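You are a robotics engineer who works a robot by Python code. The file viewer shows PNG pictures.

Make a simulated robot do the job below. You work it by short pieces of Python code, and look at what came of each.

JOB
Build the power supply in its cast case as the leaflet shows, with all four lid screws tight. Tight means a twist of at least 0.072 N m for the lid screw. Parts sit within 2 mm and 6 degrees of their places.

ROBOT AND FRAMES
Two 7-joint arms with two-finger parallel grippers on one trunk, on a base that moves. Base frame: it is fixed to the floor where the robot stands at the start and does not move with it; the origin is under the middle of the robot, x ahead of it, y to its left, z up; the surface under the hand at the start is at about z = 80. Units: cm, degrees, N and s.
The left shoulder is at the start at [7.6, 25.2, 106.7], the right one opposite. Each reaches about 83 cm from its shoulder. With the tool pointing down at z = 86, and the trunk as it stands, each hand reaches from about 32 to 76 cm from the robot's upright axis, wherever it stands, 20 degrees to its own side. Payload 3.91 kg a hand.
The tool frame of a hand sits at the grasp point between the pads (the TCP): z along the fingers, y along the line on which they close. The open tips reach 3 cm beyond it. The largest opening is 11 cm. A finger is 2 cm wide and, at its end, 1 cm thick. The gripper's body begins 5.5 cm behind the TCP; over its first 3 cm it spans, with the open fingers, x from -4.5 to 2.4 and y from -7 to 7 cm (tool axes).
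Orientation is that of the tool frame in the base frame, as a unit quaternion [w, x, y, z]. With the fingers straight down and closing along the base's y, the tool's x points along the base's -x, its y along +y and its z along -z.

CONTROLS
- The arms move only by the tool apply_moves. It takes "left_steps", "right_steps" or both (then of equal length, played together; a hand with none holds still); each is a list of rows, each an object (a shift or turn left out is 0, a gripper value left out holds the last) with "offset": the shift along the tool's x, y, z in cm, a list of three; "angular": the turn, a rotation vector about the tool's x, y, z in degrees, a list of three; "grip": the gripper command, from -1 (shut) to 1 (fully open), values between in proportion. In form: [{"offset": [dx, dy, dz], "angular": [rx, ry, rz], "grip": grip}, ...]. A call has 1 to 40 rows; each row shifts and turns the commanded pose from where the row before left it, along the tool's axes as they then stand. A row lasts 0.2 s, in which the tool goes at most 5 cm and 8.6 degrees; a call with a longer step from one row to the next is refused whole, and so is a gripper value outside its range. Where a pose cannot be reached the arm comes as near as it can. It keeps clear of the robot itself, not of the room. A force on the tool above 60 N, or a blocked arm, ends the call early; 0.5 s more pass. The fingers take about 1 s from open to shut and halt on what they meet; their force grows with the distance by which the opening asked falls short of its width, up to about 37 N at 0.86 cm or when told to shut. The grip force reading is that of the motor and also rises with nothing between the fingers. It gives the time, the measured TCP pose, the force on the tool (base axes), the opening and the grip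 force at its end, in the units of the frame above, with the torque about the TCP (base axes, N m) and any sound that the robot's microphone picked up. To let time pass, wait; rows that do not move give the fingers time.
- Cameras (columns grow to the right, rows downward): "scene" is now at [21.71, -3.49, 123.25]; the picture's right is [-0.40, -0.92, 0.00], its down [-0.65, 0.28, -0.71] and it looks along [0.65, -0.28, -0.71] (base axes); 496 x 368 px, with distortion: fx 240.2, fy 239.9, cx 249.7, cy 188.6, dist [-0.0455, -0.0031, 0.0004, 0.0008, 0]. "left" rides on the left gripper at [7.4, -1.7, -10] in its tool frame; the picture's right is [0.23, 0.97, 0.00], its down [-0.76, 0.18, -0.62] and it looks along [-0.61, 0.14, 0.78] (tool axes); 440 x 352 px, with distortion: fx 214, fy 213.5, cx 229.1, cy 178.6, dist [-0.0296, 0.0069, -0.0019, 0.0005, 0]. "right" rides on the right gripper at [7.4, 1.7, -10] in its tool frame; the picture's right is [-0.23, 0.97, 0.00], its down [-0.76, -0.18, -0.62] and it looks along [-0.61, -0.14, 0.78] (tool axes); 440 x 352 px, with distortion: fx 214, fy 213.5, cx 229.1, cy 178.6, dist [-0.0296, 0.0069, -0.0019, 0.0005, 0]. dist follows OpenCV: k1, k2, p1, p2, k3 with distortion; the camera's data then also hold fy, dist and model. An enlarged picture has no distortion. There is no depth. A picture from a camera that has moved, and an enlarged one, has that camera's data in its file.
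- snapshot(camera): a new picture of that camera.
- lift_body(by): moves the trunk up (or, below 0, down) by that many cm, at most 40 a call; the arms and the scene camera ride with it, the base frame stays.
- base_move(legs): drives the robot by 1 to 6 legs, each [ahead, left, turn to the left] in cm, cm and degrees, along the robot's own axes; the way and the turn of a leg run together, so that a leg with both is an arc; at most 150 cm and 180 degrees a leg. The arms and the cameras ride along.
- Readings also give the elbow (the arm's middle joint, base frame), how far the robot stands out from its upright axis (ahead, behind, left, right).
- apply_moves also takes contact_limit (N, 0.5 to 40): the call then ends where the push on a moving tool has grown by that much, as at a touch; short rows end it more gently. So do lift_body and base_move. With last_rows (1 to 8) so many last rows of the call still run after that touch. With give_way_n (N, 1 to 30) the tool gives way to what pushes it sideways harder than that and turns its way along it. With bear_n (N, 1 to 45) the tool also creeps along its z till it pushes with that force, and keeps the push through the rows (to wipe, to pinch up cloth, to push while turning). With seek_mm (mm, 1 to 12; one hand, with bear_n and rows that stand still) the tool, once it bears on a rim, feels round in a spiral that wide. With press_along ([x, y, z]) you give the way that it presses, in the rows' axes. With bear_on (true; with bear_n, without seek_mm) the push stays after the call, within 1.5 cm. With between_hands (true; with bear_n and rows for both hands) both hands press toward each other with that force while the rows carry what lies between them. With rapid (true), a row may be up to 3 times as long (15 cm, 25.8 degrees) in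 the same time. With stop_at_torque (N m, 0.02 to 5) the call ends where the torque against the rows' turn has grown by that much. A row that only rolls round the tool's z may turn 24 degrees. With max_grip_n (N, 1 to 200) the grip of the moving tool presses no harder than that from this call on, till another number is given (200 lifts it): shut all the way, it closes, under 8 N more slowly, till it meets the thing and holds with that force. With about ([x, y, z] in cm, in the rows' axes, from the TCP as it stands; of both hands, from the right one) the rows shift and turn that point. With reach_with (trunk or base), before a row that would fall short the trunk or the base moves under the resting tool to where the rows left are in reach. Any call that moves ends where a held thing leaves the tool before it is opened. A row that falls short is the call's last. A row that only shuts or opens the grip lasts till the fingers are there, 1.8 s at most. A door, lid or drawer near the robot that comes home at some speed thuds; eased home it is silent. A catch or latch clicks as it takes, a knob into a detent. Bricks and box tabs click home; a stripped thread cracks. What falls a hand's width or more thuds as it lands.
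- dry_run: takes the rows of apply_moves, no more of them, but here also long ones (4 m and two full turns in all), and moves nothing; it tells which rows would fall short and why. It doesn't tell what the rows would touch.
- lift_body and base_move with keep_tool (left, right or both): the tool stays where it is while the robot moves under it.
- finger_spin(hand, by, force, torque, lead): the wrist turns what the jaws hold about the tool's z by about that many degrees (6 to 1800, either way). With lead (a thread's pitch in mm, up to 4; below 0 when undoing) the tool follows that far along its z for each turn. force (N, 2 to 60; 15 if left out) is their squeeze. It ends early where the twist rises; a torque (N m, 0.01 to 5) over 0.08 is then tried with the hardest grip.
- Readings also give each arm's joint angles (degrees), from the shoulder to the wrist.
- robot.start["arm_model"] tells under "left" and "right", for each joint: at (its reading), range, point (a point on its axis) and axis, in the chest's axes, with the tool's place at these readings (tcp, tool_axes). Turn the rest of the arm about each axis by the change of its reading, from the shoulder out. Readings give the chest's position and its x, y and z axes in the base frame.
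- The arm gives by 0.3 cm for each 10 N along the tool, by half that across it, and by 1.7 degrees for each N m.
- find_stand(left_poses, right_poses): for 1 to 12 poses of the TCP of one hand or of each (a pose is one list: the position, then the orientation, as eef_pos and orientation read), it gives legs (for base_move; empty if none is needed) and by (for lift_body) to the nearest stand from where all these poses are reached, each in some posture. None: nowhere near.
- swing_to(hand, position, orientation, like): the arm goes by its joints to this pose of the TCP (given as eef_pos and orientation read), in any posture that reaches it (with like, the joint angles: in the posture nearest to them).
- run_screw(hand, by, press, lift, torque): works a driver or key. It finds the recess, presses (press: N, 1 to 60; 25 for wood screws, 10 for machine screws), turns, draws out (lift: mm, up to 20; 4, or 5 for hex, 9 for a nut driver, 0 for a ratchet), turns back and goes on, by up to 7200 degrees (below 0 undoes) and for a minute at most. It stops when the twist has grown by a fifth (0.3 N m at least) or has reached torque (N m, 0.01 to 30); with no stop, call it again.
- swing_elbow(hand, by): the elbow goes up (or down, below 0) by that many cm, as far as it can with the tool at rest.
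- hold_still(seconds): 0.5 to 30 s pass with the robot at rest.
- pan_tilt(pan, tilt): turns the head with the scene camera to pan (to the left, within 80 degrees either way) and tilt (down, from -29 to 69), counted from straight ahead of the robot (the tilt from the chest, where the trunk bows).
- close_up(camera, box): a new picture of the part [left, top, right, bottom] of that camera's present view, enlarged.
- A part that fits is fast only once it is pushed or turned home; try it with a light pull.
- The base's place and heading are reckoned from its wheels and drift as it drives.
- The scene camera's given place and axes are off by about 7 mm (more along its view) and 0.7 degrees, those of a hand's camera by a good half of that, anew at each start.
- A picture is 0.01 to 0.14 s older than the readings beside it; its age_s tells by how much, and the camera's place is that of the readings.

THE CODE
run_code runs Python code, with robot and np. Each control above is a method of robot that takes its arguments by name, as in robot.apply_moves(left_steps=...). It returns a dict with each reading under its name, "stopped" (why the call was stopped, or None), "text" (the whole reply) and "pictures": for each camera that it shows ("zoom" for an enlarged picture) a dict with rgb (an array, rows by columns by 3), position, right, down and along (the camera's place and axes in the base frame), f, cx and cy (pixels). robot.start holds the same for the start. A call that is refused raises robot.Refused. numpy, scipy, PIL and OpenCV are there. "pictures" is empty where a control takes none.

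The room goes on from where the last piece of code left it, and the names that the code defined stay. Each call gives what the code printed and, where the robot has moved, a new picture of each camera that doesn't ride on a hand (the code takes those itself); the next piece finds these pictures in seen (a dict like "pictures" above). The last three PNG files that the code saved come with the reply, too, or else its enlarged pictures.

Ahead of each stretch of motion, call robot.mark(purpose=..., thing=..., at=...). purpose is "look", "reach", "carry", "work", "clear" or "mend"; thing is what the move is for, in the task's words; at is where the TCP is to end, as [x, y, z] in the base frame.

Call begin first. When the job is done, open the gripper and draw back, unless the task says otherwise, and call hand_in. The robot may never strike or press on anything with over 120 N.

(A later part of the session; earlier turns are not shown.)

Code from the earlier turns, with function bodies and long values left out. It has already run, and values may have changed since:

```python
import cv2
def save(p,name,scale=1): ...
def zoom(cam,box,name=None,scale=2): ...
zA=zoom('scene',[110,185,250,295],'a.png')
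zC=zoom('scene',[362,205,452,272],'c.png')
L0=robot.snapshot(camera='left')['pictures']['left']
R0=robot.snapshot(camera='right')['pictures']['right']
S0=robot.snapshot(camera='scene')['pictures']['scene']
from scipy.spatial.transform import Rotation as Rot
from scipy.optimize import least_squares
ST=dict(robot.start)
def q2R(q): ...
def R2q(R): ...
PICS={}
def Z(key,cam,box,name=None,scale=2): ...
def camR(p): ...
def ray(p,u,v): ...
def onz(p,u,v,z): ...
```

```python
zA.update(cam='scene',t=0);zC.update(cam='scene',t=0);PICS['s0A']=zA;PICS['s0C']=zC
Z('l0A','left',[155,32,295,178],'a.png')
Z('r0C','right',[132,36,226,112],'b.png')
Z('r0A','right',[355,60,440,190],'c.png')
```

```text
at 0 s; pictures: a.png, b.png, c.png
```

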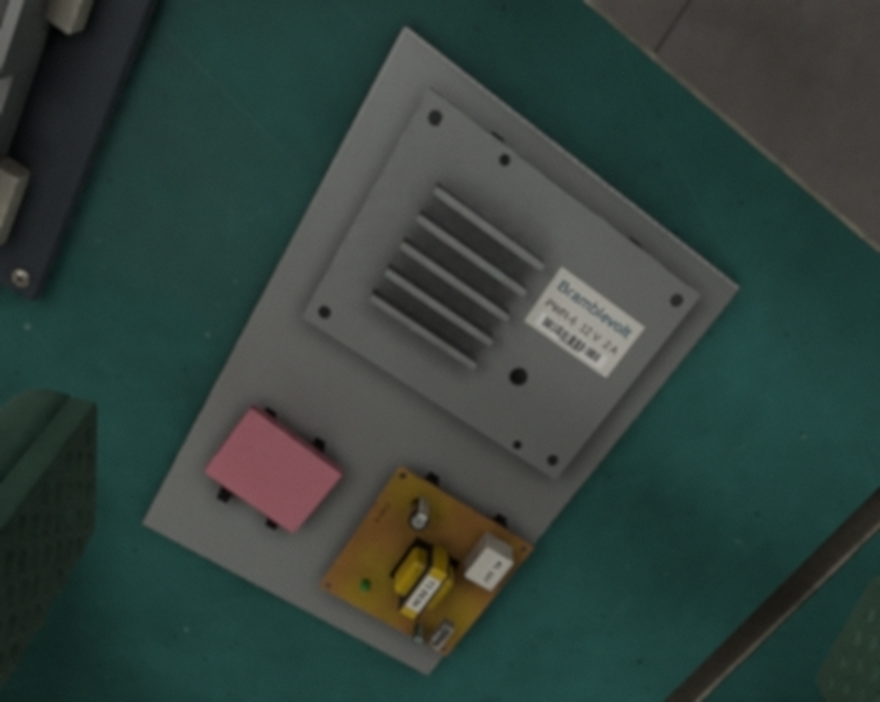

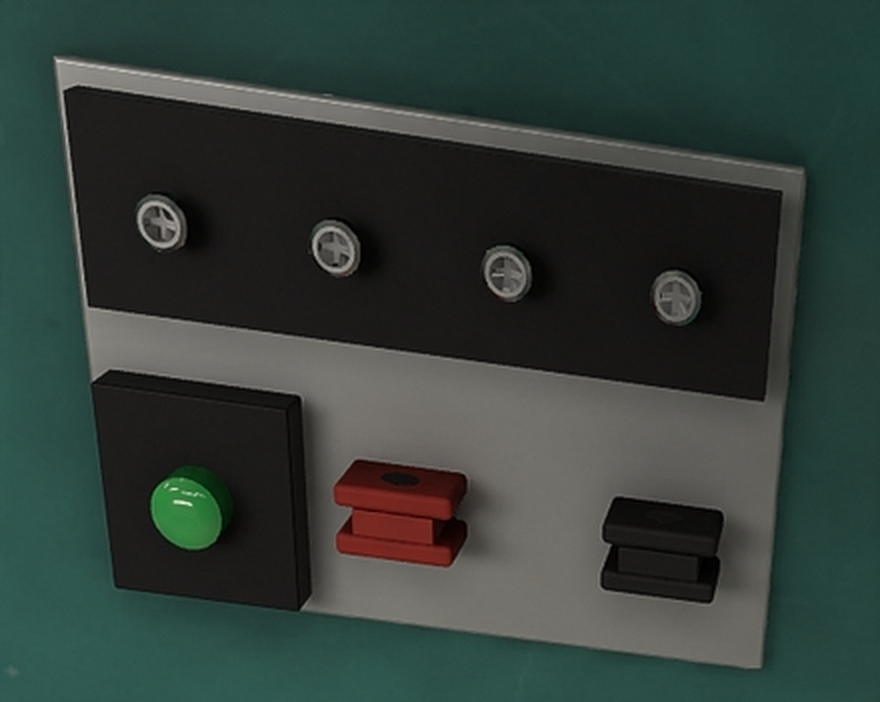

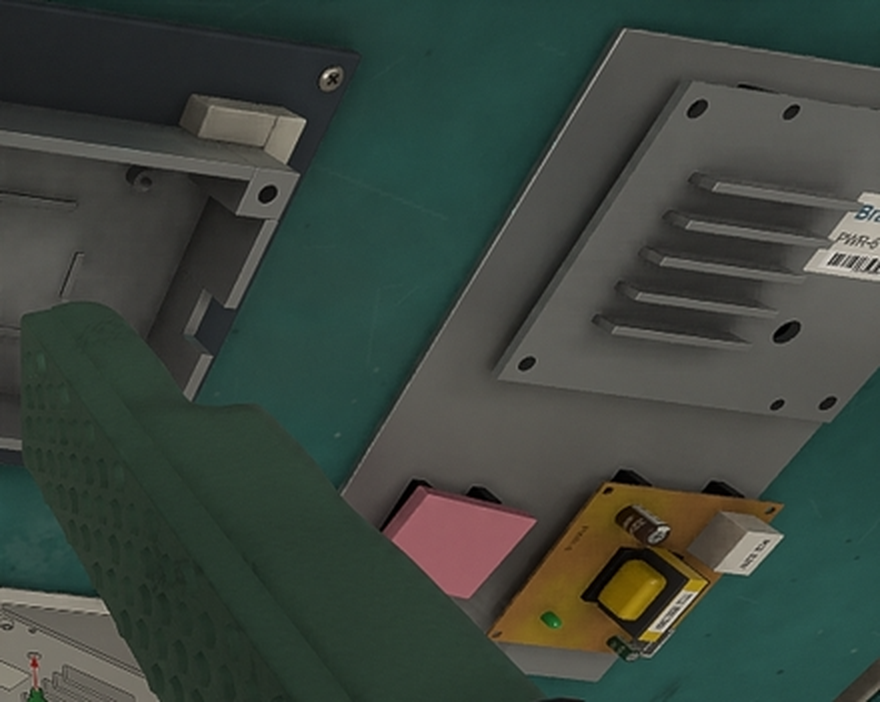

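```python
OBS=[]
def add(key,d,scale=2,sig=0.6):
    global OBS
    for n,(u,v) in d.items():
        OBS=[o for o in OBS if not(o[0]==key and o[1]==n)]
        OBS.append((key,n,(u+0.5)/scale-0.5,(v+0.5)/scale-0.5,sig))
add('s0case',dict(cFL=(193,118),cFR=(676,96),cNL=(246,422),cNR=(796,393),fFL=(67,144),fNL=(124,638),fNR=(905,593)))
add('r0case',dict(cNR=(255,263),cNL=(729,331),cFR=(172,589),fNR=(149,91),fNL=(807,190),fFR=(49,599)))
add('l0case',dict(cNL=(633,160),cFL=(536,467),cFR=(65,185),fNL=(814,121),fFL=(645,564),fFR=(47,210)))
add('s0A',dict(lFL=(280,347),lFR=(673.5,327.5),lNL=(200.5,618),lNR=(652,592),lpF=(342,336),lpN=(539,609),lH=(384,406),tNL=(110,712),tNR=(748,672),tFR=(769,32),pFL=(583,96),pFR=(724,100),pNR=(709,187),pNL=(558,181),bhFR=(511,69),bhNR=(480,226),bhNL=(264,235)))
add('l0A',dict(lNR=(435,118),lpN=(504,160),lNL=(676,300),lFL=(552.5,460),lpF=(517,444.5),lH=(518,376),lFR=(324,312),tNR=(406,28),tNL=(739,287),tFR=(144,522),pNR=(253,408),pNL=(342,474),pFL=(294,533),pFR=(205,470),bhNR=(403,476),bhNL=(523,549),bhFR=(329,585)))
add('r0A',dict(lNR=(697,108),lpN=(791,112),lFR=(527,363),lH=(787,331),lpF=(777,405),lFL=(827,403),tNR=(624,29),pNR=(427,488),pNL=(537,518),pFL=(469,599),bhNR=(608,490),bhNL=(771,510),bhFR=(497,634),fNL=(331,78),cNL=(267,194)))
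add('s0C',dict(sc1=(345,452),sc2=(495,444),sc3=(645,436),sc4=(794,428),uFL=(56,213),uNL=(257,598),uNR=(915,560)),sig=1)
add('r0C',dict(sc4=(160,224),sc3=(335,250),sc2=(507,275),sc1=(677,299),uNR=(55,58),uNL=(805,170),uFL=(761,668)),sig=1)
CAL={c:np.zeros(6) for c in ['scene','left','right']}
PTS={}
def campose(p,cal=None):
    c=(cal or CAL)[p['cam']]; R=camR(p)
    return np.array(p['position'])+R@c[:3], R@Rot.from_rotvec(np.radians(c[3:])).as_matrix()
def cray(p,u,v,scale=2):
    if isinstance(p,str): p=PICS[p]
    u=(u+0.5)/scale-0.5; v=(v+0.5)/scale-0.5
    o,R=campose(p)
    if 'dist' in p:
        K=np.array([[p['f'],0,p['cx']],[0,p['fy'],p['cy']],[0,0,1]])
        x,y=cv2.undistortPoints(np.array([[[u,v]]],float),K,np.array(p['dist']))[0,0]
    else: x,y=(u-p['cx'])/p['f'],(v-p['cy'])/p['f']
    d=R@np.array([x,y,1.]); return o,d/np.linalg.norm(d)
def ONZ(p,u,v,z,scale=2):
    o,d=cray(p,u,v,scale); return o+d*(z-o[2])/d[2]
def proj(p,X,cal=None):
    if isinstance(p,str): p=PICS[p]
    o,R=campose(p,cal); c=(np.asarray(X,float)-o)@R
    return np.stack([p['f']*c[...,0]/c[...,2]+p['cx'],p['f']*c[...,1]/c[...,2]+p['cy']],-1)
def tri(rays):
    A=np.zeros((3,3));b=np.zeros(3)
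    for o,d in rays:
        M=np.eye(3)-np.outer(d,d);A+=M;b+=M@o
    X=np.linalg.solve(A,b)
    return X,[float(np.linalg.norm(np.cross(X-o,d))) for o,d in rays]
LEVEL=[['cFL','cFR','cNL','cNR'],['fFL','fFR','fNL','fNR'],['lFL','lFR','lNL','lNR','lpF','lpN','lH'],['tNL','tNR','tFR','uFL','uNL','uNR'],['sc1','sc2','sc3','sc4']]
def BA(verbose=True):
    from collections import defaultdict
    by=defaultdict(list)
    for o in OBS: by[o[1]].append(o)
    names=[n for n in by if len({(PICS[o[0]]['cam'],tuple(np.round(PICS[o[0]]['position']))) for o in by[n]})>1]
    X0=np.array([tri([cray(o[0],o[2],o[3],1) for o in by[n]])[0] for n in names])
    cams=list(CAL); idx={n:i for i,n in enumerate(names)}
    obs=[o for o in OBS if o[1] in idx]
    keys=sorted({o[0] for o in obs})
    G={k:(np.array([idx[o[1]] for o in obs if o[0]==k]),np.array([o[2:4] for o in obs if o[0]==k]),np.array([o[4] for o in obs if o[0]==k])) for k in keys}
    pr={'scene':np.array([.45,.45,.7,.45,.45,.45]),'left':np.array([.25,.25,.35,.25,.25,.25]),'right':np.array([.25,.25,.35,.25,.25,.25])}
    def res(x):
        cal={c:x[6*i:6*i+6] for i,c in enumerate(cams)};X=x[18:].reshape(-1,3);r=[]
        for k in keys:
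            i,uv,s=G[k]; r.append(((proj(k,X[i],cal)-uv)/s[:,None]).ravel())
        for c in cams: r.append(cal[c]/pr[c])
        for g in LEVEL:
            zz=np.array([X[idx[n],2] for n in g if n in idx]); r.append((zz-zz.mean())/0.02)
        return np.concatenate(r)
    s=least_squares(res,np.concatenate([CAL[c] for c in cams]+[X0.ravel()]),loss='soft_l1',f_scale=2)
    for i,c in enumerate(cams): CAL[c]=s.x[6*i:6*i+6]
    for n in names: PTS[n]=s.x[18:].reshape(-1,3)[idx[n]]
    if verbose:
        print('cost',s.cost,len(s.fun),CAL)
        for n in names: print(n,PTS[n],[ (o[0],np.round(proj(o[0],PTS[n])-o[2:4],1).tolist()) for o in by[n]])
BA()
```

```text
cost 19.538143648426413 207 {'scene': array([-0.132,  0.682, -0.473,  0.58 ,  0.51 ,  0.126]), 'left': array([-0.27 ,  0.201, -0.058,  0.019, -0.01 , -0.132]), 'right': array([ 0.089, -0.094,  0.008,  0.106,  0.043, -0.093])}
cFL [ 49.349 -21.212  84.68 ] [('s0case', [0.2, -0.1]), ('l0case', [0.2, -0.0])]
cFR [ 45.086 -32.669  84.68 ] [('s0case', [-0.1, -0.1]), ('r0case', [-0.0, 0.0]), ('l0case', [-0.0, -0.2])]
cNL [ 41.138 -18.158  84.678] [('s0case', [0.2, -0.0]), ('r0case', [-0.1, -0.2]), ('l0case', [-0.1, 0.3]), ('r0A', [0.4, -0.1])]
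cNR [ 36.854 -29.616  84.684] [('s0case', [-0.1, 0.3]), ('r0case', [-0.1, 0.2])]
fFL [ 52.992 -19.603  80.505] [('s0case', [0.1, -0.2]), ('l0case', [0.2, -0.1])]
fNL [ 39.551 -14.604  80.503] [('s0case', [0.0, 0.2]), ('r0case', [-0.0, -0.1]), ('l0case', [-0.4, 0.1]), ('r0A', [0.4, 0.2])]
fNR [ 33.351 -31.249  80.509] [('s0case', [-0.2, 0.1]), ('r0case', [-0.2, 0.0])]
fFR [ 46.776 -36.253  80.506] [('r0case', [-0.0, -0.0]), ('l0case', [-0.0, 0.0])]
lFL [55.382  4.945 81.367] [('s0A', [0.2, -0.2]), ('l0A', [0.0, 0.1]), ('r0A', [0.2, -0.1])]
lFR [51.067 -6.562 81.374] [('s0A', [0.1, 0.1]), ('l0A', [0.4, 0.1]), ('r0A', [-0.3, -0.0])]
lNL [47.112  8.013 81.371] [('s0A', [0.2, 0.0]), ('l0A', [0.2, 0.2])]
lNR [42.818 -3.503 81.369] [('s0A', [0.1, 0.0]), ('l0A', [0.1, 0.0]), ('r0A', [0.1, 0.1])]
lpF [55.022  3.111 81.37 ] [('s0A', [0.0, -0.2]), ('l0A', [0.1, 0.2]), ('r0A', [-0.0, -0.3])]
lpN [43.615 -0.526 81.369] [('s0A', [0.2, -0.1]), ('l0A', [0.2, 0.1]), ('r0A', [0.0, -0.2])]
lH [51.861  2.313 81.372] [('s0A', [0.2, 0.2]), ('l0A', [0.3, 0.2]), ('r0A', [-0.0, 0.1])]
tNL [46.38  10.96  79.668] [('s0A', [0.1, 0.2]), ('l0A', [0.0, 0.3])]
tNR [40.385 -5.269 79.67 ] [('s0A', [-0.9, 0.0]), ('l0A', [-0.7, -0.2]), ('r0A', [-0.3, -0.2])]
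tFR [ 64.232 -14.132  79.668] [('s0A', [-0.0, 0.3]), ('l0A', [-0.2, 0.2])]
pFL [61.871 -6.418 81.709] [('s0A', [-0.0, -0.6]), ('l0A', [0.2, -0.0]), ('r0A', [-0.1, -0.7])]
pFR [ 59.415 -10.961  81.871] [('s0A', [-0.1, 0.0]), ('l0A', [-0.1, -0.0])]
pNR [55.874 -9.207 81.682] [('s0A', [-1.0, 0.7]), ('l0A', [-1.2, -1.0]), ('r0A', [0.0, 1.6])]
pNL [58.225 -4.634 81.697] [('s0A', [0.1, 0.2]), ('l0A', [0.0, 0.1]), ('r0A', [0.1, 0.2])]
bhFR [64.808 -4.332 81.148] [('s0A', [-0.2, -0.1]), ('l0A', [-0.2, -0.1]), ('r0A', [-0.0, -0.1])]
bhNR [57.898 -1.765 81.115] [('s0A', [-0.1, -0.2]), ('l0A', [0.1, -0.3]), ('r0A', [-0.1, 0.1])]
bhNL [60.391  4.935 81.169] [('s0A', [0.1, -0.1]), ('l0A', [0.4, -0.3]), ('r0A', [-0.1, 0.2])]
sc1 [ 32.592 -40.487  81.323] [('s0C', [-0.3, -0.0]), ('r0C', [-0.3, -0.2])]
sc2 [ 31.529 -43.353  81.322] [('s0C', [-0.1, -0.2]), ('r0C', [-0.0, -0.2])]
sc3 [ 30.456 -46.216  81.322] [('s0C', [-0.1, -0.2]), ('r0C', [-0.0, -0.2])]
sc4 [ 29.378 -49.081  81.322] [('s0C', [0.1, -0.0]), ('r0C', [0.1, 0.0])]
uFL [ 40.071 -41.037  79.664] [('s0C', [0.6, -0.3]), ('r0C', [0.6, 0.1])]
uNL [ 31.363 -37.807  79.666] [('s0C', [0.2, 0.0]), ('r0C', [0.1, 0.1])]
uNR [ 26.706 -50.309  79.667] [('s0C', [0.1, 0.1]), ('r0C', [0.1, 0.1])]
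at 0 s; pictures: none, as the robot has not moved
```

```python
D0=np.diag([-1.,1,-1])
def RZ(psi): return Rot.from_euler('z',psi,degrees=True).as_matrix()@D0
def pose(p,psi): return [float(x) for x in p]+R2q(RZ(psi))
P={'pad':([58.8,-7.8,84.3],-27),'padP':([43.1,-25.4,84.2],-20.4),'brd':([62.6,0.3,85],-20.4),'brdUp':([62.6,0.3,92],-20.4),'brdP':([43.1,-25.4,85.5],-110.4),
'lid':([48.7,-0.5,85],69.6),'lidP':([43.5,-24,88],-110.4),'lid2':([48.7,-0.5,85],-110.4),'lidP2':([43.5,-24,88],69.6),
'gr':([36,-47,84],69.6),'gr2':([36,-47,84],-110.4),'sc4':([29.4,-49,84],-20.4)}
for k,(p,a) in P.items():
    for h in ['right','left']:
        try:
            r=robot.find_stand(**{h+'_poses':[pose(p,a)]}); print(k,h,r['text'].replace('\n',' | '))
        except Exception as e: print(k,h,e)
print(robot.find_stand(right_poses=[pose(*v) for v in P.values()]))
S0['cam']='scene'
for uv in [(467,387),(793,375),(90,640),(860,592)]: print(ONZ(S0,*uv,79.5))
Z('r0f1','right',[100,140,175,200],'a.png');Z('r0f2','right',[290,105,365,165],'b.png');Z('s0f','scene',[0,0,240,150],'c.png')
```

```text
pad right legs: [[7.5, 0.0, 0.0]] | by: 0.0
pad left legs: [[7.5, -7.5, 0.0]] | by: 0.0
padP right legs: [] | by: 0.0
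padP left legs: [[7.5, -7.5, 0.0]] | by: 0.0
brd right legs: [[7.5, 7.5, 0.0]] | by: 0.0
brd left legs: [[7.5, -7.5, 0.0]] | by: 0.0
brdUp right legs: [[7.5, 7.5, 0.0]] | by: 0.0
brdUp left legs: [[7.5, -7.5, 0.0]] | by: 0.0
brdP right legs: [] | by: 0.0
brdP left legs: [[0.0, -15.0, 0.0]] | by: 0.0
lid right legs: [] | by: 0.0
lid left legs: [] | by: 0.0
lidP right legs: [] | by: 0.0
lidP left legs: [[7.5, -7.5, 0.0]] | by: 0.0
lid2 right legs: [] | by: 0.0
lid2 left legs: [] | by: 0.0
lidP2 right legs: [] | by: 0.0
lidP2 left legs: [[7.5, -7.5, 0.0]] | by: 0.0
gr right legs: [] | by: 0.0
gr left legs: [[0.0, -30.0, 0.0]] | by: 0.0
gr2 right legs: [] | by: 0.0
gr2 left legs: [[0.0, -30.0, 0.0]] | by: 0.0
sc4 right legs: [] | by: 0.0
sc4 left legs: [[0.0, -22.5, 0.0], [0.0, 0.0, -15.0]] | by: 0.0
{'stopped': None, 'text': 'legs: [[7.5, 7.5, 0.0]]\nby: 0.0', 'legs': [[7.5, 7.5, 0.0]], 'by': 0.0, 'pictures': {}}
[ 61.825 -16.897  79.5  ]
[ 46.401 -57.423  79.5  ]
[46.395 24.132 79.5  ]
[ 22.625 -40.175  79.5  ]
at 0 s; pictures: scene, a.png, b.png, c.png
```

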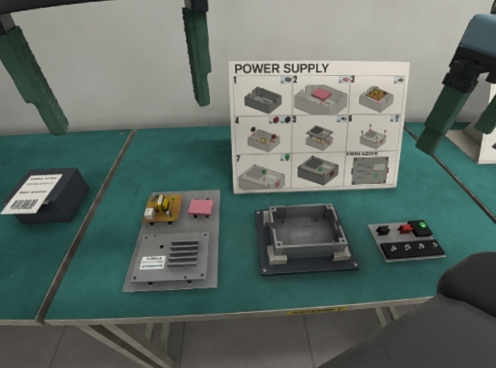

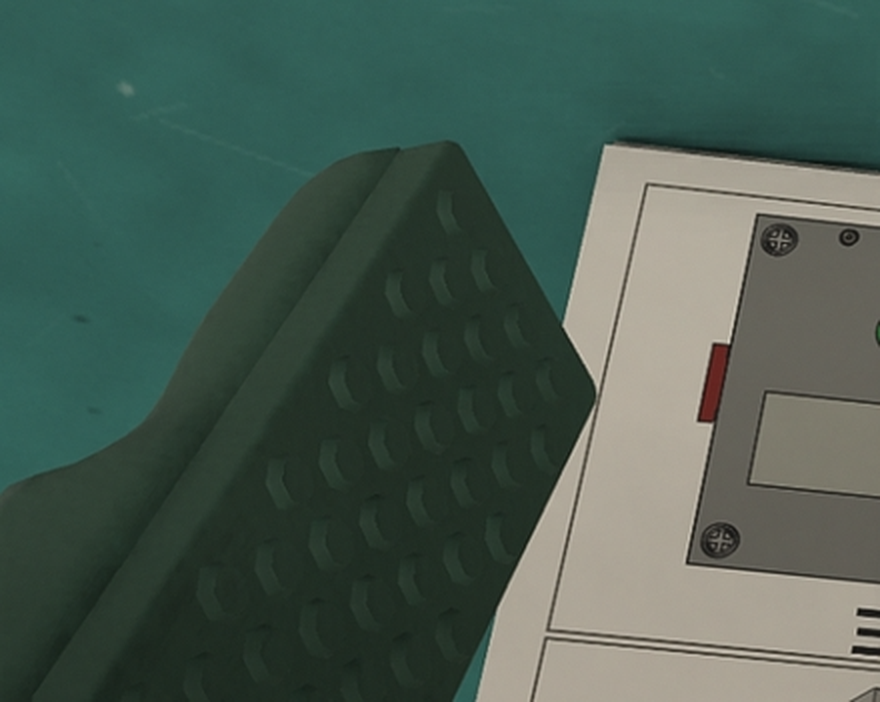

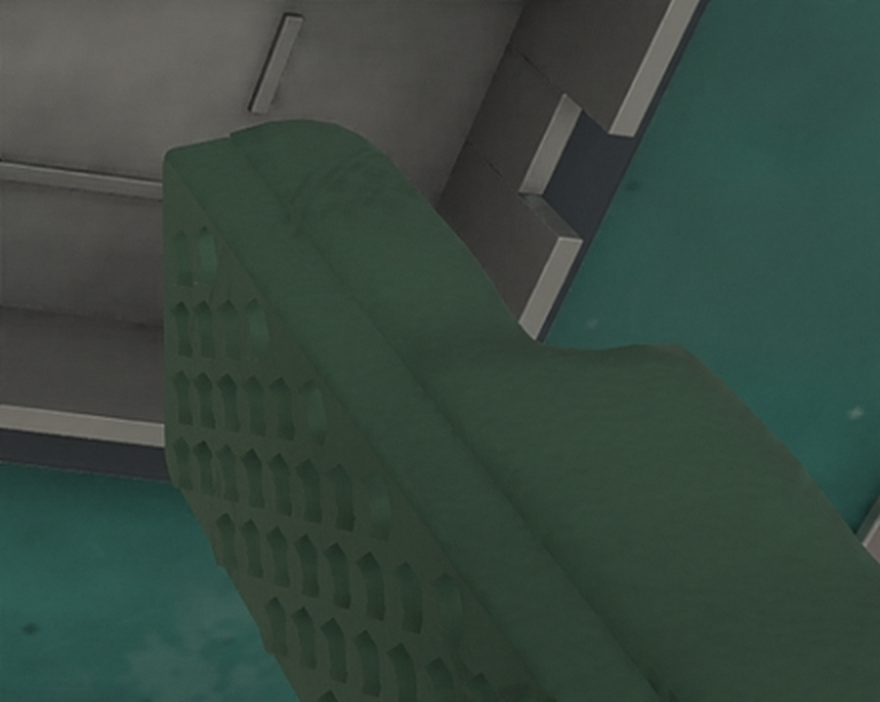

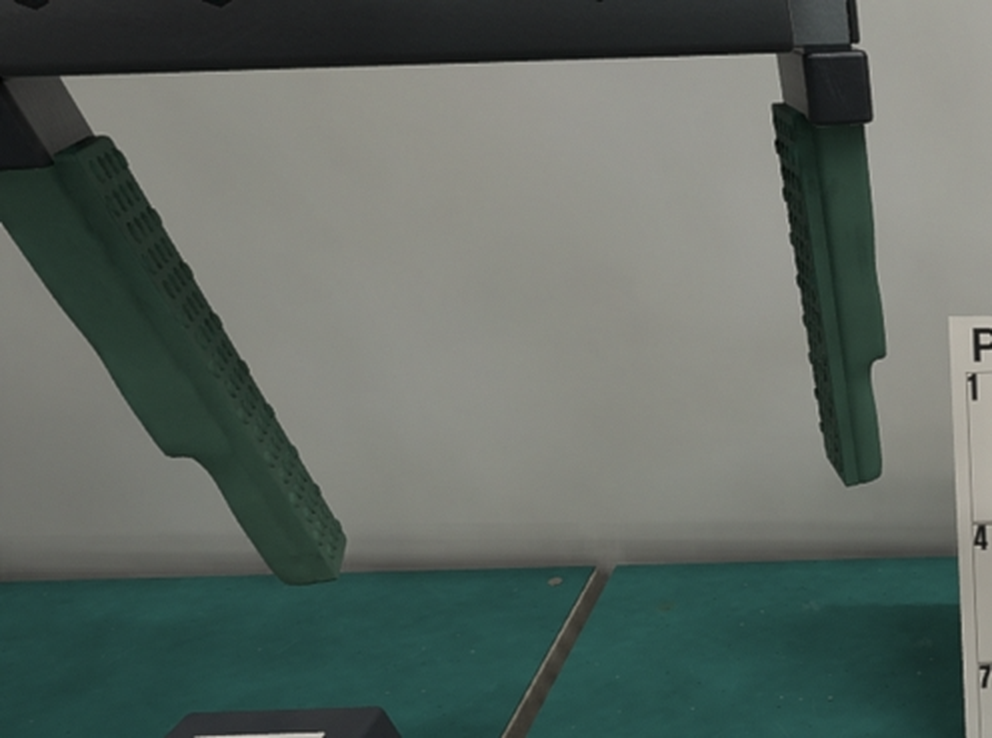

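```python
def totool(p,u,v,z=None,y=None,x=None,scale=2):
    if isinstance(p,str): p=PICS[p]
    o,d=cray(p,u,v,scale); o=p['tR'].T@(o-p['tp']); d=p['tR'].T@d
    i,val=(2,z) if z is not None else ((1,y) if y is not None else (0,x))
    return o+d*(val-o[i])/d[i]
for k,uv in [('r0f1',(455,138)),('r0f1',(599,393)),('r0f2',(163,150)),('r0f2',(166,470))]: print(totool(k,*uv,z=3))
Z('s0brd','scene',[136,188,190,228],'a.png');Z('r0brd','right',[388,140,440,188],'b.png');Z('l0brd','left',[195,122,252,172],'c.png')
```

```text
[ 1.309 -5.999  3.   ]
[-0.664 -6.016  3.   ]
[1.25  5.271 3.   ]
[-0.765  5.266  3.   ]
at 0 s; pictures: a.png, b.png, c.png
```

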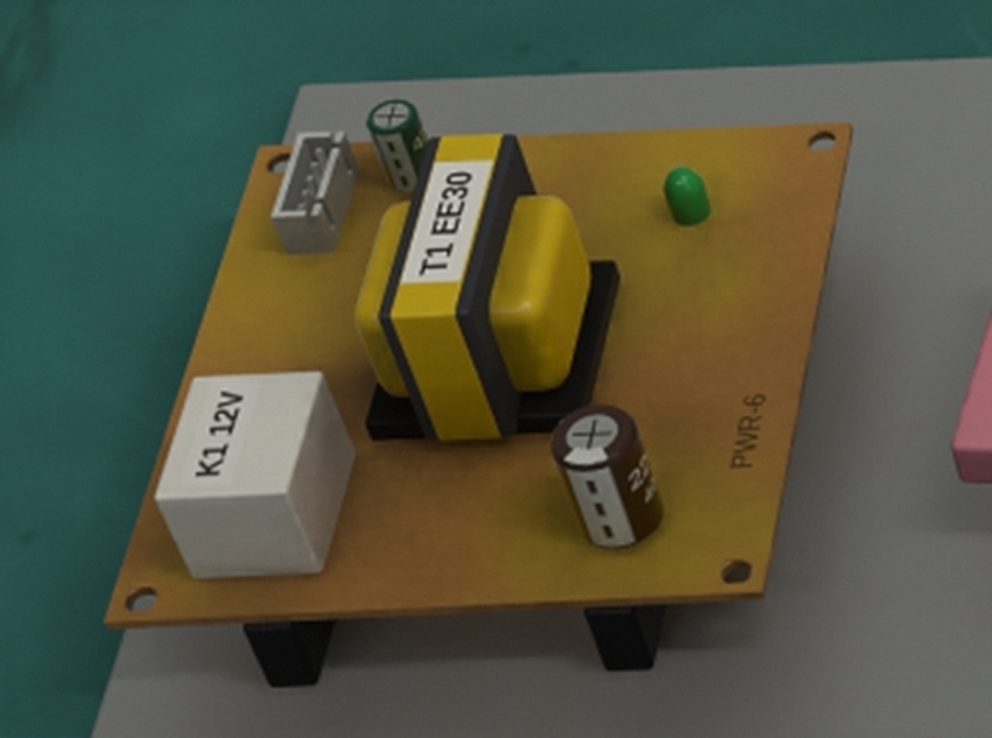

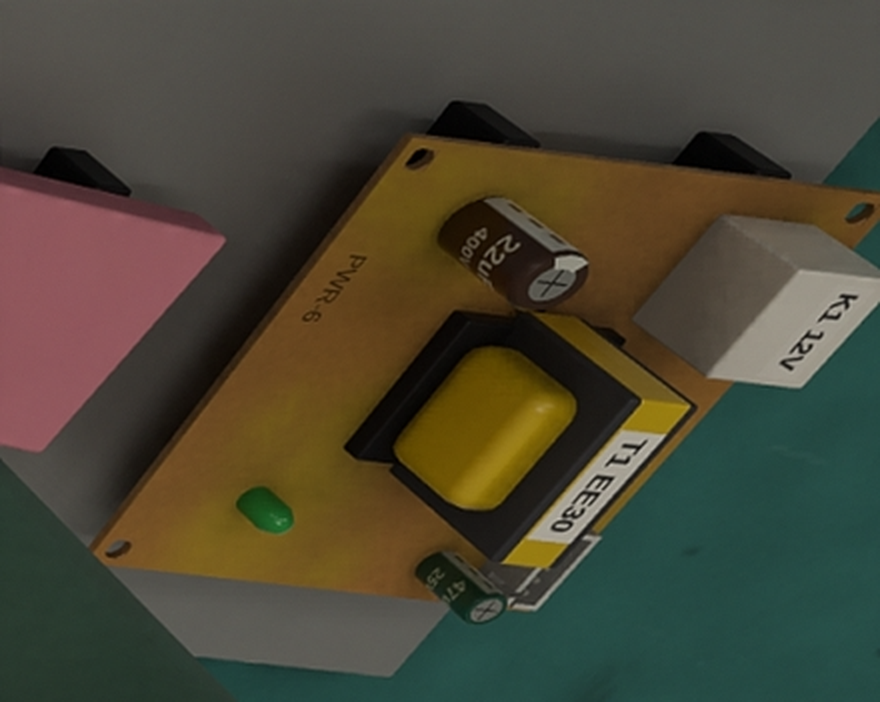

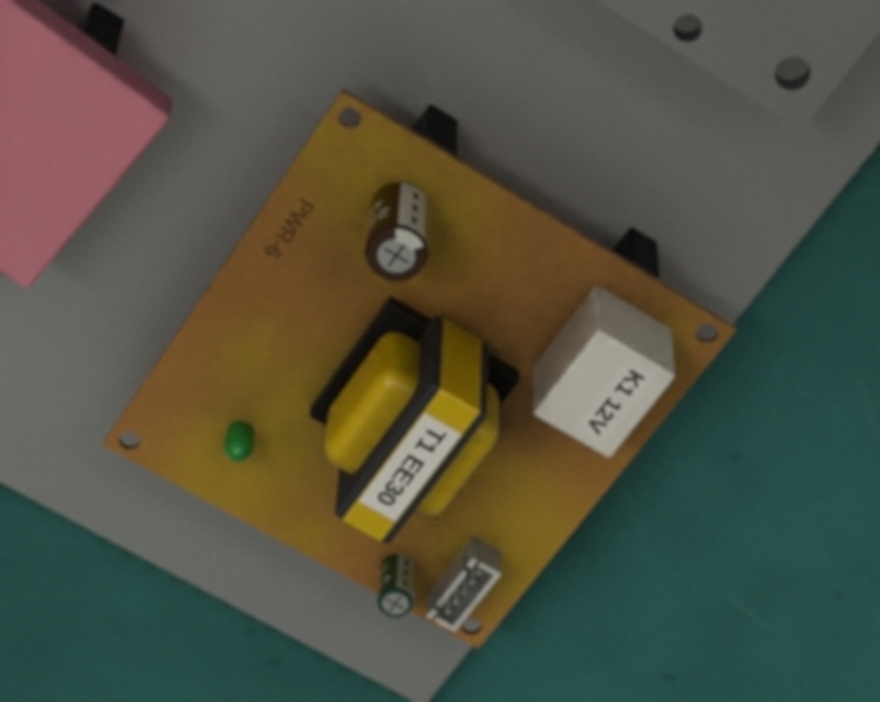

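```python
Z('l0f1','left',[110,100,185,160],'a.png');Z('l0f2','left',[280,140,355,200],'b.png');Z('s0gr','scene',[370,210,430,250],'c.png')
```

```text
at 0 s; pictures: a.png, b.png, c.png
```

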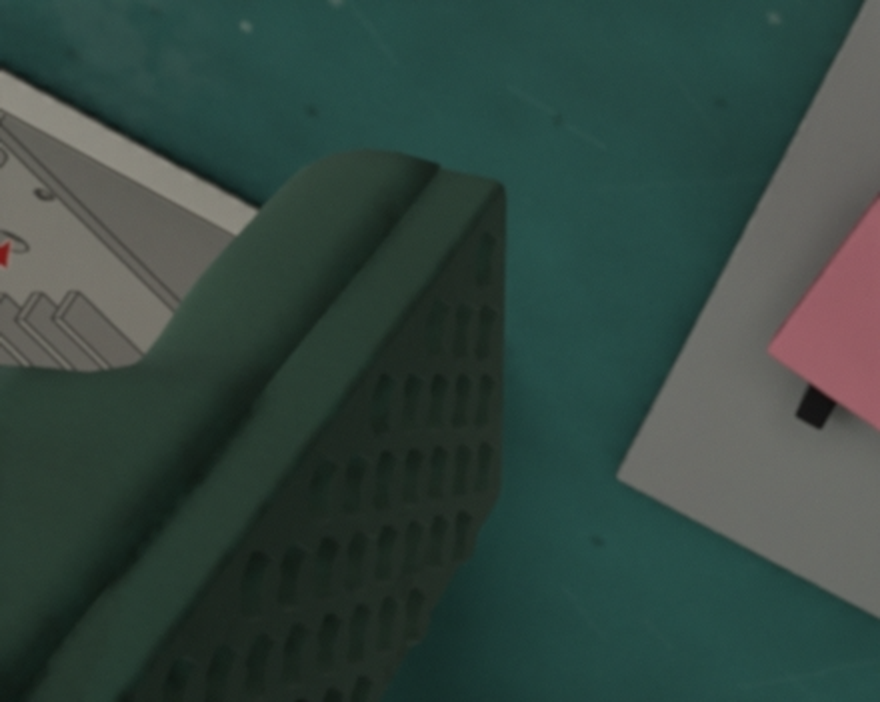

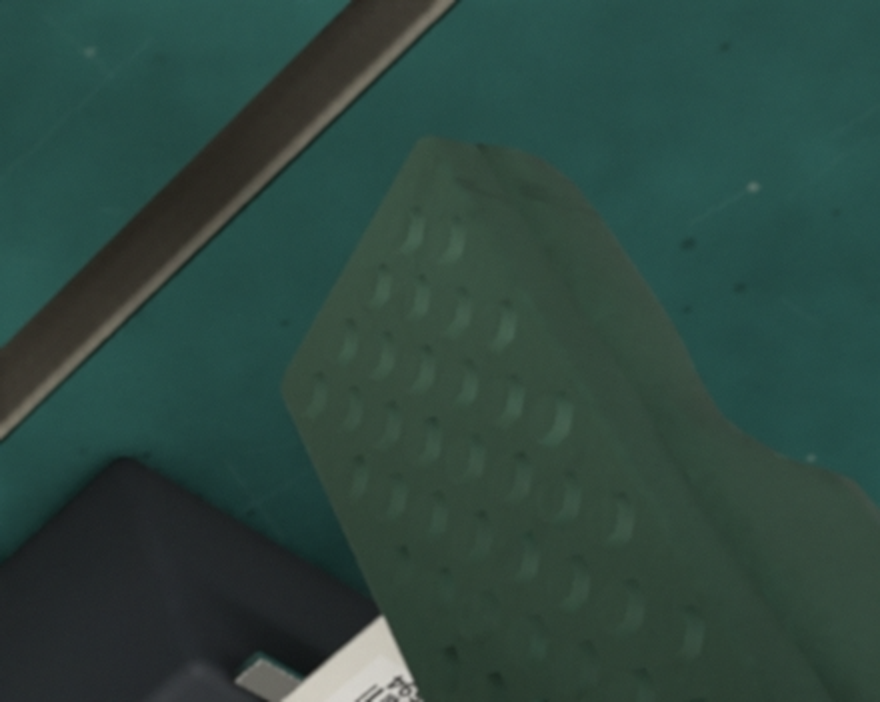

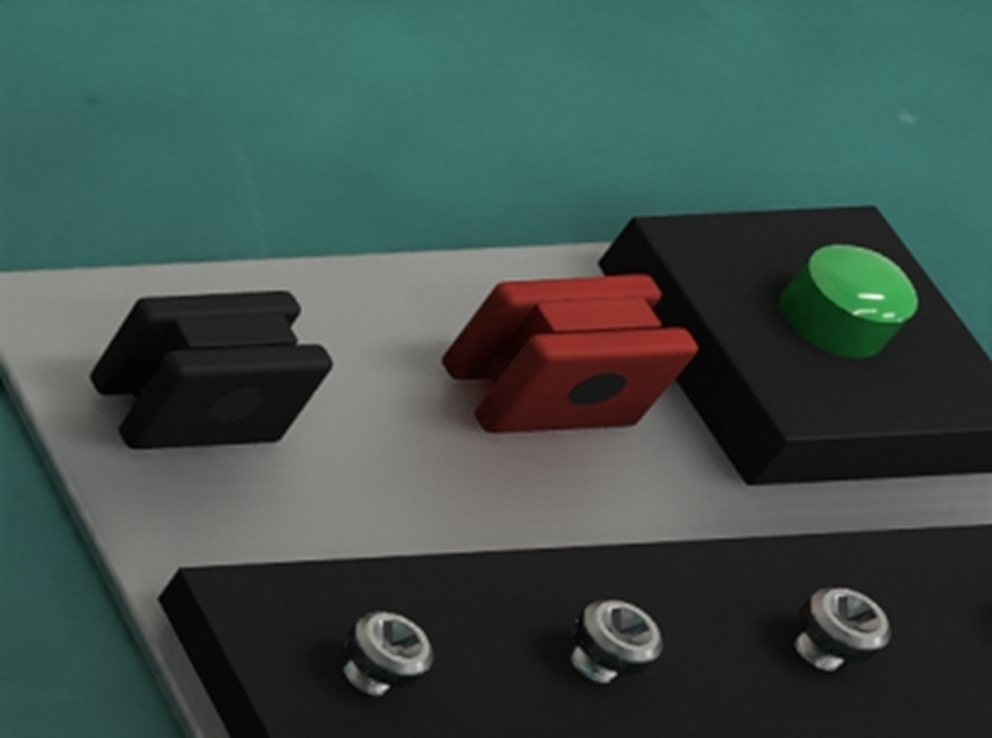

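```python
from collections import defaultdict
from scipy.sparse import lil_matrix
def orth(R):
    U,_,V=np.linalg.svd(R); return U@V
print(q2R(ST['left_orientation']).T@camR(L0)); print(q2R(ST['right_orientation']).T@camR(R0))
def nomR(s):
    a=np.radians(13.08)*s; t=np.radians(38.56)
    r=np.array([-np.sin(a),np.cos(a),0]); e=np.array([np.cos(a),np.sin(a),0]); z=np.array([0,0,1.])
    return np.stack([r,-np.cos(t)*e-np.sin(t)*z,-np.sin(t)*e+np.cos(t)*z],1)
MNT={'left':(np.array([7.4,-1.72,-10]),nomR(-1)),'right':(np.array([7.4,1.72,-10]),nomR(1))}
print(MNT)
FOBS=[]
def addf(key,uv,sx,sy,w,scale=2,sig=1.5): FOBS.append((key,(uv[0]+.5)/scale-.5,(uv[1]+.5)/scale-.5,sx,sy,w,sig))
addf('r0f1',(455,138),1,-1,11);addf('r0f1',(599,393),-1,-1,11);addf('r0f2',(163,150),1,1,11);addf('r0f2',(166,470),-1,1,11)
addf('l0f1',(507,181),1,-1,11);addf('l0f1',(501,497),-1,-1,11);addf('l0f2',(424,134),1,1,11);addf('l0f2',(280,388),-1,1,11)
add('s0brd',dict(bhFR=(821,141),bhNR=(736.5,571),bhNL=(141,599),trFR=(502,135),trFL=(443,136),trNR=(456,314),trNL=(393,316),capB=(591,434),capG=(392,115),reNL=(157,498),reNR=(287,494),reFR=(321,372),reFL=(194,376)))
add('r0brd',dict(bhFR=(118,548),bhNR=(420,158),bhNL=(860,211),trNR=(642,400),trNL=(690,405),trFR=(504,562),trFL=(550,567),capB=(552,285),capG=(486,609),reNR=(799,268),reFR=(706,378),reFL=(802,389)))
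add('l0brd',dict(bhFR=(129,440),bhNR=(349,117),bhNL=(707,332),trNR=(439,388),trNL=(478,411),trFR=(343,517),trFL=(381,539),capB=(397,256),capG=(395,603),reNL=(675,372),reNR=(599,328),reFR=(534,412),reFL=(609,457)),sig=0.8)
LEVEL.append(['bhFR','bhNR','bhNL'])
def stopkey(p): return (p['cam'],tuple(np.round(p['position'],2)))
STOP={}; EP=np.zeros(3); FG=np.array([1.,0.,3.]); DIST=[]
def rv(v): return Rot.from_rotvec(np.radians(v)).as_matrix()
def campose(p,cal=None,stop=None,ep=None):
    if isinstance(p,str): p=PICS[p]
    c=(CAL if cal is None else cal)[p['cam']]; R=orth(camR(p)); o=np.array(p['position'],float)
    s=(STOP if stop is None else stop).get(stopkey(p),np.zeros(6))
    R=rv(s[3:])@R; o=o+s[:3]+R@c[:3]; R=R@rv(c[3:])
    if p.get('t',0)==0:
        e=EP if ep is None else ep; E=rv([0,0,e[2]]); o=E@o+[e[0],e[1],0]; R=E@R
    return o,R
def pj(p,o,R,X):
    c=(np.asarray(X,float)-o)@R
    return np.stack([p['f']*c[...,0]/c[...,2]+p['cx'],p['f']*c[...,1]/c[...,2]+p['cy']],-1)
def proj(p,X):
    if isinstance(p,str): p=PICS[p]
    return pj(p,*campose(p),X)
def mount(cam,cal=None):
    c=(CAL if cal is None else cal)[cam]; o,R=MNT[cam]; return o+R@c[:3],R@rv(c[3:])
def toolpose(p):
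    if isinstance(p,str): p=PICS[p]
    o,R=campose(p); mo,mR=mount(p['cam']); TR=R@mR.T; return o-TR@mo,TR
def totool(p,u,v,z=None,y=None,x=None,scale=2):
    if isinstance(p,str): p=PICS[p]
    o,d=cray(p,u,v,scale); tp,tR=toolpose(p); o=tR.T@(o-tp); d=tR.T@d
    i,val=(2,z) if z is not None else ((1,y) if y is not None else (0,x))
    return o+d*(val-o[i])/d[i]
EPS=np.array([1e-3,1e-3,1e-3])
def BA(verbose=True,show=None):
    global EP,FG
    by=defaultdict(list)
    for o in OBS: by[o[1]].append(o)
    names=[n for n in by if len({stopkey(PICS[o[0]]) for o in by[n]})>1]
    X0=np.array([PTS[n] if n in PTS else tri([cray(o[0],o[2],o[3],1) for o in by[n]])[0] for n in names])
    cams=list(CAL); idx={n:i for i,n in enumerate(names)}
    obs=[o for o in OBS if o[1] in idx]
    keys=sorted({o[0] for o in obs}); stops=sorted({stopkey(PICS[k]) for k in keys}); si={s:i for i,s in enumerate(stops)}
    G={k:(np.array([idx[o[1]] for o in obs if o[0]==k]),np.array([o[2:4] for o in obs if o[0]==k]),np.array([o[4] for o in obs if o[0]==k])) for k in keys}
    pr={'scene':np.array([.45,.45,.7,.45,.45,.45]),'left':np.array([.25,.25,.35,.25,.25,.25]),'right':np.array([.25,.25,.35,.25,.25,.25])}
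    sp=np.array([.06,.06,.06,.12,.12,.12]); n0=24; n1=n0+6*len(stops)
    LV=[[idx[n] for n in g if n in idx] for g in LEVEL]; LV=[g for g in LV if len(g)>1]
    DS=[(idx[a],idx[b],d,s) for a,b,d,s in DIST if a in idx and b in idx]
    def res(x,dep=None):
        cal={c:x[6*i:6*i+6] for i,c in enumerate(cams)};ep=x[18:21];fg=x[21:24];st={s:x[n0+6*i:n0+6*i+6] for s,i in si.items()};X=x[n1:].reshape(-1,3);r=[]
        for k in keys:
            i,uv,s=G[k];p=PICS[k]; r.append(((pj(p,*campose(p,cal,st,ep),X[i])-uv)/s[:,None]).ravel())
            if dep is not None:
                ci=cams.index(p['cam']);j=si[stopkey(p)]
                for ii in i: dep+= [list(range(6*ci,6*ci+6))+[18,19,20]+list(range(n0+6*j,n0+6*j+6))+list(range(n1+3*ii,n1+3*ii+3))]*2
        for k,u,v,sx,sy,w,s in FOBS:
            p=PICS[k]; r.append((pj(p,*mount(p['cam'],cal),[sx*fg[0],sy*(w/2+fg[1]),fg[2]])-[u,v])/s)
            if dep is not None: ci=cams.index(p['cam']); dep+=[list(range(6*ci,6*ci+6))+[21,22,23]]*2
        r.append(np.concatenate([cal[c]/pr[c] for c in cams]+[ep/EPS,(fg-[1,0,3])/[.03,.03,.05]]+[st[s]/sp for s in stops]))
        if dep is not None: dep+=[[i] for i in range(n1)]
        for g in LV:
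            zz=X[g,2]; r.append((zz-zz.mean())/0.015)
            if dep is not None: dep+=[[n1+3*i+2 for i in g]]*len(g)
        for a,b,d,s in DS:
            r.append([(np.linalg.norm(X[a]-X[b])-d)/s])
            if dep is not None: dep+=[list(range(n1+3*a,n1+3*a+3))+list(range(n1+3*b,n1+3*b+3))]
        return np.concatenate(r)
    x=np.concatenate([CAL[c] for c in cams]+[EP,FG]+[STOP.get(s,np.zeros(6)) for s in stops]+[X0.ravel()])
    dep=[];r0=res(x,dep);S=lil_matrix((len(r0),len(x)))
    for i,d in enumerate(dep): S[i,d]=1
    from scipy.optimize._numdiff import approx_derivative,group_columns
    S=S.tocsr();grp=group_columns(S)
    for it in range(8):
        r=res(x);J=approx_derivative(res,x,method='2-point',abs_step=1e-6,f0=r,sparsity=(S,grp)).toarray()
        w=1/np.sqrt(1+(r/2)**2); dx=np.linalg.solve(J.T@(J*w[:,None])+1e-6*np.eye(len(x)),-J.T@(r*w)); x=x+dx
        if np.abs(dx).max()<2e-3: break
    r=res(x)
    for i,c in enumerate(cams): CAL[c]=x[6*i:6*i+6]
    EP=x[18:21];FG=x[21:24]
    for s,i in si.items(): STOP[s]=x[n0+6*i:n0+6*i+6]
    for n in names: PTS[n]=x[n1:].reshape(-1,3)[idx[n]]
    if verbose:
        print('chi2',round(float(r@r),1),len(r),len(x),CAL,'EP',EP,'FG',FG)
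        for o in obs:
            e=proj(o[0],PTS[o[1]])-o[2:4]
            if np.abs(e).max()>2.5*o[4]: print('  outlier',o[:2],e)
    for n in (show or []): print(n,PTS[n])
BA(show=None)
print(STOP)
for n in PTS: print(n,PTS[n])
dist=lambda a,b:float(np.linalg.norm(PTS[a]-PTS[b]))
print(dist('cFL','cFR'),dist('cFL','cNL'),dist('sc1','sc4'),dist('bhNR','bhFR'),dist('bhNR','bhNL'))
```

```text
[[ 0.228 -0.76  -0.608]
 [ 0.974  0.18   0.141]
 [ 0.002 -0.624  0.781]]
[[-0.226 -0.761 -0.608]
 [ 0.974 -0.178 -0.14 ]
 [-0.002 -0.624  0.782]]
{'left': (array([  7.4 ,  -1.72, -10.  ]), array([[ 0.226, -0.762, -0.607],
       [ 0.974,  0.177,  0.141],
       [ 0.   , -0.623,  0.782]])), 'right': (array([  7.4 ,   1.72, -10.  ]), array([[-0.226, -0.762, -0.607],
       [ 0.974, -0.177, -0.141],
       [ 0.   , -0.623,  0.782]]))}
chi2 81.4 326 168 {'scene': array([-0.027,  0.708,  0.092,  0.589,  0.257, -0.026]), 'left': array([-0.462,  0.031,  0.363,  0.072,  0.147, -0.361]), 'right': array([ 0.563, -0.075,  0.518,  0.146,  0.176, -0.325])} EP [-0.  0.  0.] FG [0.975 0.021 2.982]
  outlier ('r0A', 'pNR') [0.05  1.956]
{('left', (np.float64(35.91), np.float64(-3.79), np.float64(125.9))): array([-0.015,  0.   ,  0.004,  0.069,  0.029, -0.028]), ('right', (np.float64(26.24), np.float64(-35.05), np.float64(120.16))): array([ 0.021, -0.003,  0.003,  0.015,  0.011, -0.006]), ('scene', (np.float64(21.71), np.float64(-3.49), np.float64(123.25))): array([-0.006,  0.003, -0.008, -0.027, -0.027, -0.011])}
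cFL [ 49.294 -20.99   84.933]
cFR [ 45.148 -32.26   84.933]
cNL [ 41.207 -18.026  84.931]
cNR [ 37.047 -29.296  84.935]
fFL [ 52.868 -19.391  80.828]
fNL [ 39.632 -14.541  80.826]
fNR [ 33.616 -30.914  80.831]
fFR [ 46.82  -35.771  80.829]
lFL [55.122  4.751 81.648]
lFR [50.927 -6.582 81.653]
lNL [46.984  7.736 81.651]
lNR [42.804 -3.612 81.651]
lpF [54.776  2.946 81.65 ]
lpN [43.574 -0.681 81.65 ]
lH [51.672  2.147 81.651]
tNL [46.241 10.627 79.998]
tNR [40.413 -5.364 79.998]
tFR [ 63.901 -13.964  79.998]
pFL [61.545 -6.393 81.987]
pFR [ 59.113 -10.862  82.216]
pNR [55.664 -9.165 81.969]
pNL [57.954 -4.656 81.975]
bhFR [64.398 -4.335 81.437]
bhNR [57.584 -1.852 81.438]
bhNL [60.025  4.77  81.431]
sc1 [ 32.914 -39.99   81.627]
sc2 [ 31.882 -42.809  81.625]
sc3 [ 30.842 -45.626  81.625]
sc4 [ 29.796 -48.444  81.625]
uFL [ 40.262 -40.498  79.995]
uNL [ 31.695 -37.364  79.997]
uNR [ 27.178 -49.664  79.996]
trFR [63.421 -0.653 83.998]
trFL [63.663  0.027 84.027]
trNR [60.642  0.353 83.958]
trNL [60.892  1.049 83.972]
capB [58.977 -0.732 83.04 ]
capG [65.838  0.69  82.627]
reNL [59.96   4.117 83.088]
reNR [59.554  2.73  82.937]
reFR [61.333  2.091 82.972]
reFL [61.838  3.504 83.014]
12.007815810057984 8.6122989170967 9.010294955677963 7.252522742115618 7.057723767107367
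at 0 s; pictures: none, as the robot has not moved
```

```python
LOG=[]
def upd(r,show=True,hand=None):
    for k,v in r.items():
        if k!='pictures': ST[k]=v
    LOG.append({k:v for k,v in r.items() if k!='pictures'})
    if show:
        other={'left':'right_','right':'left_'}.get(hand,'@@')
        print('\n'.join(l for l in r['text'].split('\n') if not l.startswith((other,'stands out','chest axes','trunk travel','head pan'))))
    return r
robot.mark(purpose='reach',thing='pink pad',at=[39.7,-17.1,115.9])
r=upd(robot.base_move(legs=[[0,0,-20.3]]))
print(r['pictures'].keys())
```

```text
t: 1.6
left_eef_pos: [39.83, -16.91, 115.86]
left_orientation: [0.0, 0.175, 0.984, 0.0]
left_ft_force: [0.0, 0.7, 0.7]
left_torque: [0.0, 0.01, 0.02]
left_width: 10.99
left_finger_force: 0.0
left_joint angles: [145.0, 4.3, -68.6, 80.1, 110.8, -115.2, 84.9]
left_elbow: [44.33, 10.46, 120.58]
right_eef_pos: [18.68, -46.23, 110.31]
right_orientation: [0.0, 0.176, 0.984, 0.0]
right_ft_force: [-0.2, -0.1, 0.6]
right_torque: [-0.02, 0.02, -0.01]
right_width: 10.98
right_finger_force: 0.0
right_joint angles: [37.5, 117.3, 23.9, 122.1, 129.0, -97.7, 39.4]
right_elbow: [-10.57, -53.97, 123.16]
robot x, y, heading: [-0.09, 0.02, -20.4]
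chest position: [5.57, -1.99, 107.78]
dict_keys([])
at 2 s; pictures: scene
```

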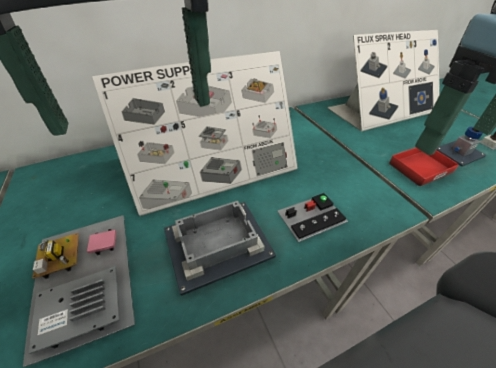

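```python
EPS=np.array([.5,.5,.8])
SNAP={}
def snap(cam,name=None,scale=2):
    p=dict(robot.snapshot(camera=cam)['pictures'][cam]);p['cam']=cam;p['t']=ST['t'];SNAP[cam]=p
    if name: save(p,name,scale)
    return p
def dproj(p,X):
    o,R=campose(p);c=(np.atleast_2d(X)-o)@R
    K=np.array([[p['f'],0,p['cx']],[0,p['fy'],p['cy']],[0,0,1]])
    return cv2.projectPoints(c,np.zeros(3),np.zeros(3),K,np.array(p['dist']))[0][:,0]
def ZP(key,cam,X,name=None,m=8,scale=2):
    X=np.array([PTS[x] if isinstance(x,str) else x for x in X],float)
    p=SNAP.get(cam)
    if p is None or p['t']!=ST['t']: p=snap(cam)
    uv=dproj(p,X);H,W=p['rgb'].shape[:2]
    lo=uv.min(0)-m;hi=uv.max(0)+m
    box=[max(lo[0],0),max(lo[1],0),min(hi[0],W),min(hi[1],H)]
    z=Z(key,cam,box,name,scale); print(key,np.round(box),'x%.1f'%(z['f']/p['f'])); return z
ZP('s1case','scene',['fFL','fNL','fNR','cFR'],'a.png')
ZP('l1case','left',['fFL','fNL','fNR','cFR'],'b.png')
ZP('l1A','left',['tNL','tNR','tFR','capG'],'c.png');
```

```text
s1case [161. 196. 280. 296.] x3.6
l1case [140.  24. 252. 134.] x3.1
l1A [245.  47. 380. 177.] x2.6
at 2 s; pictures: a.png, b.png, c.png
```

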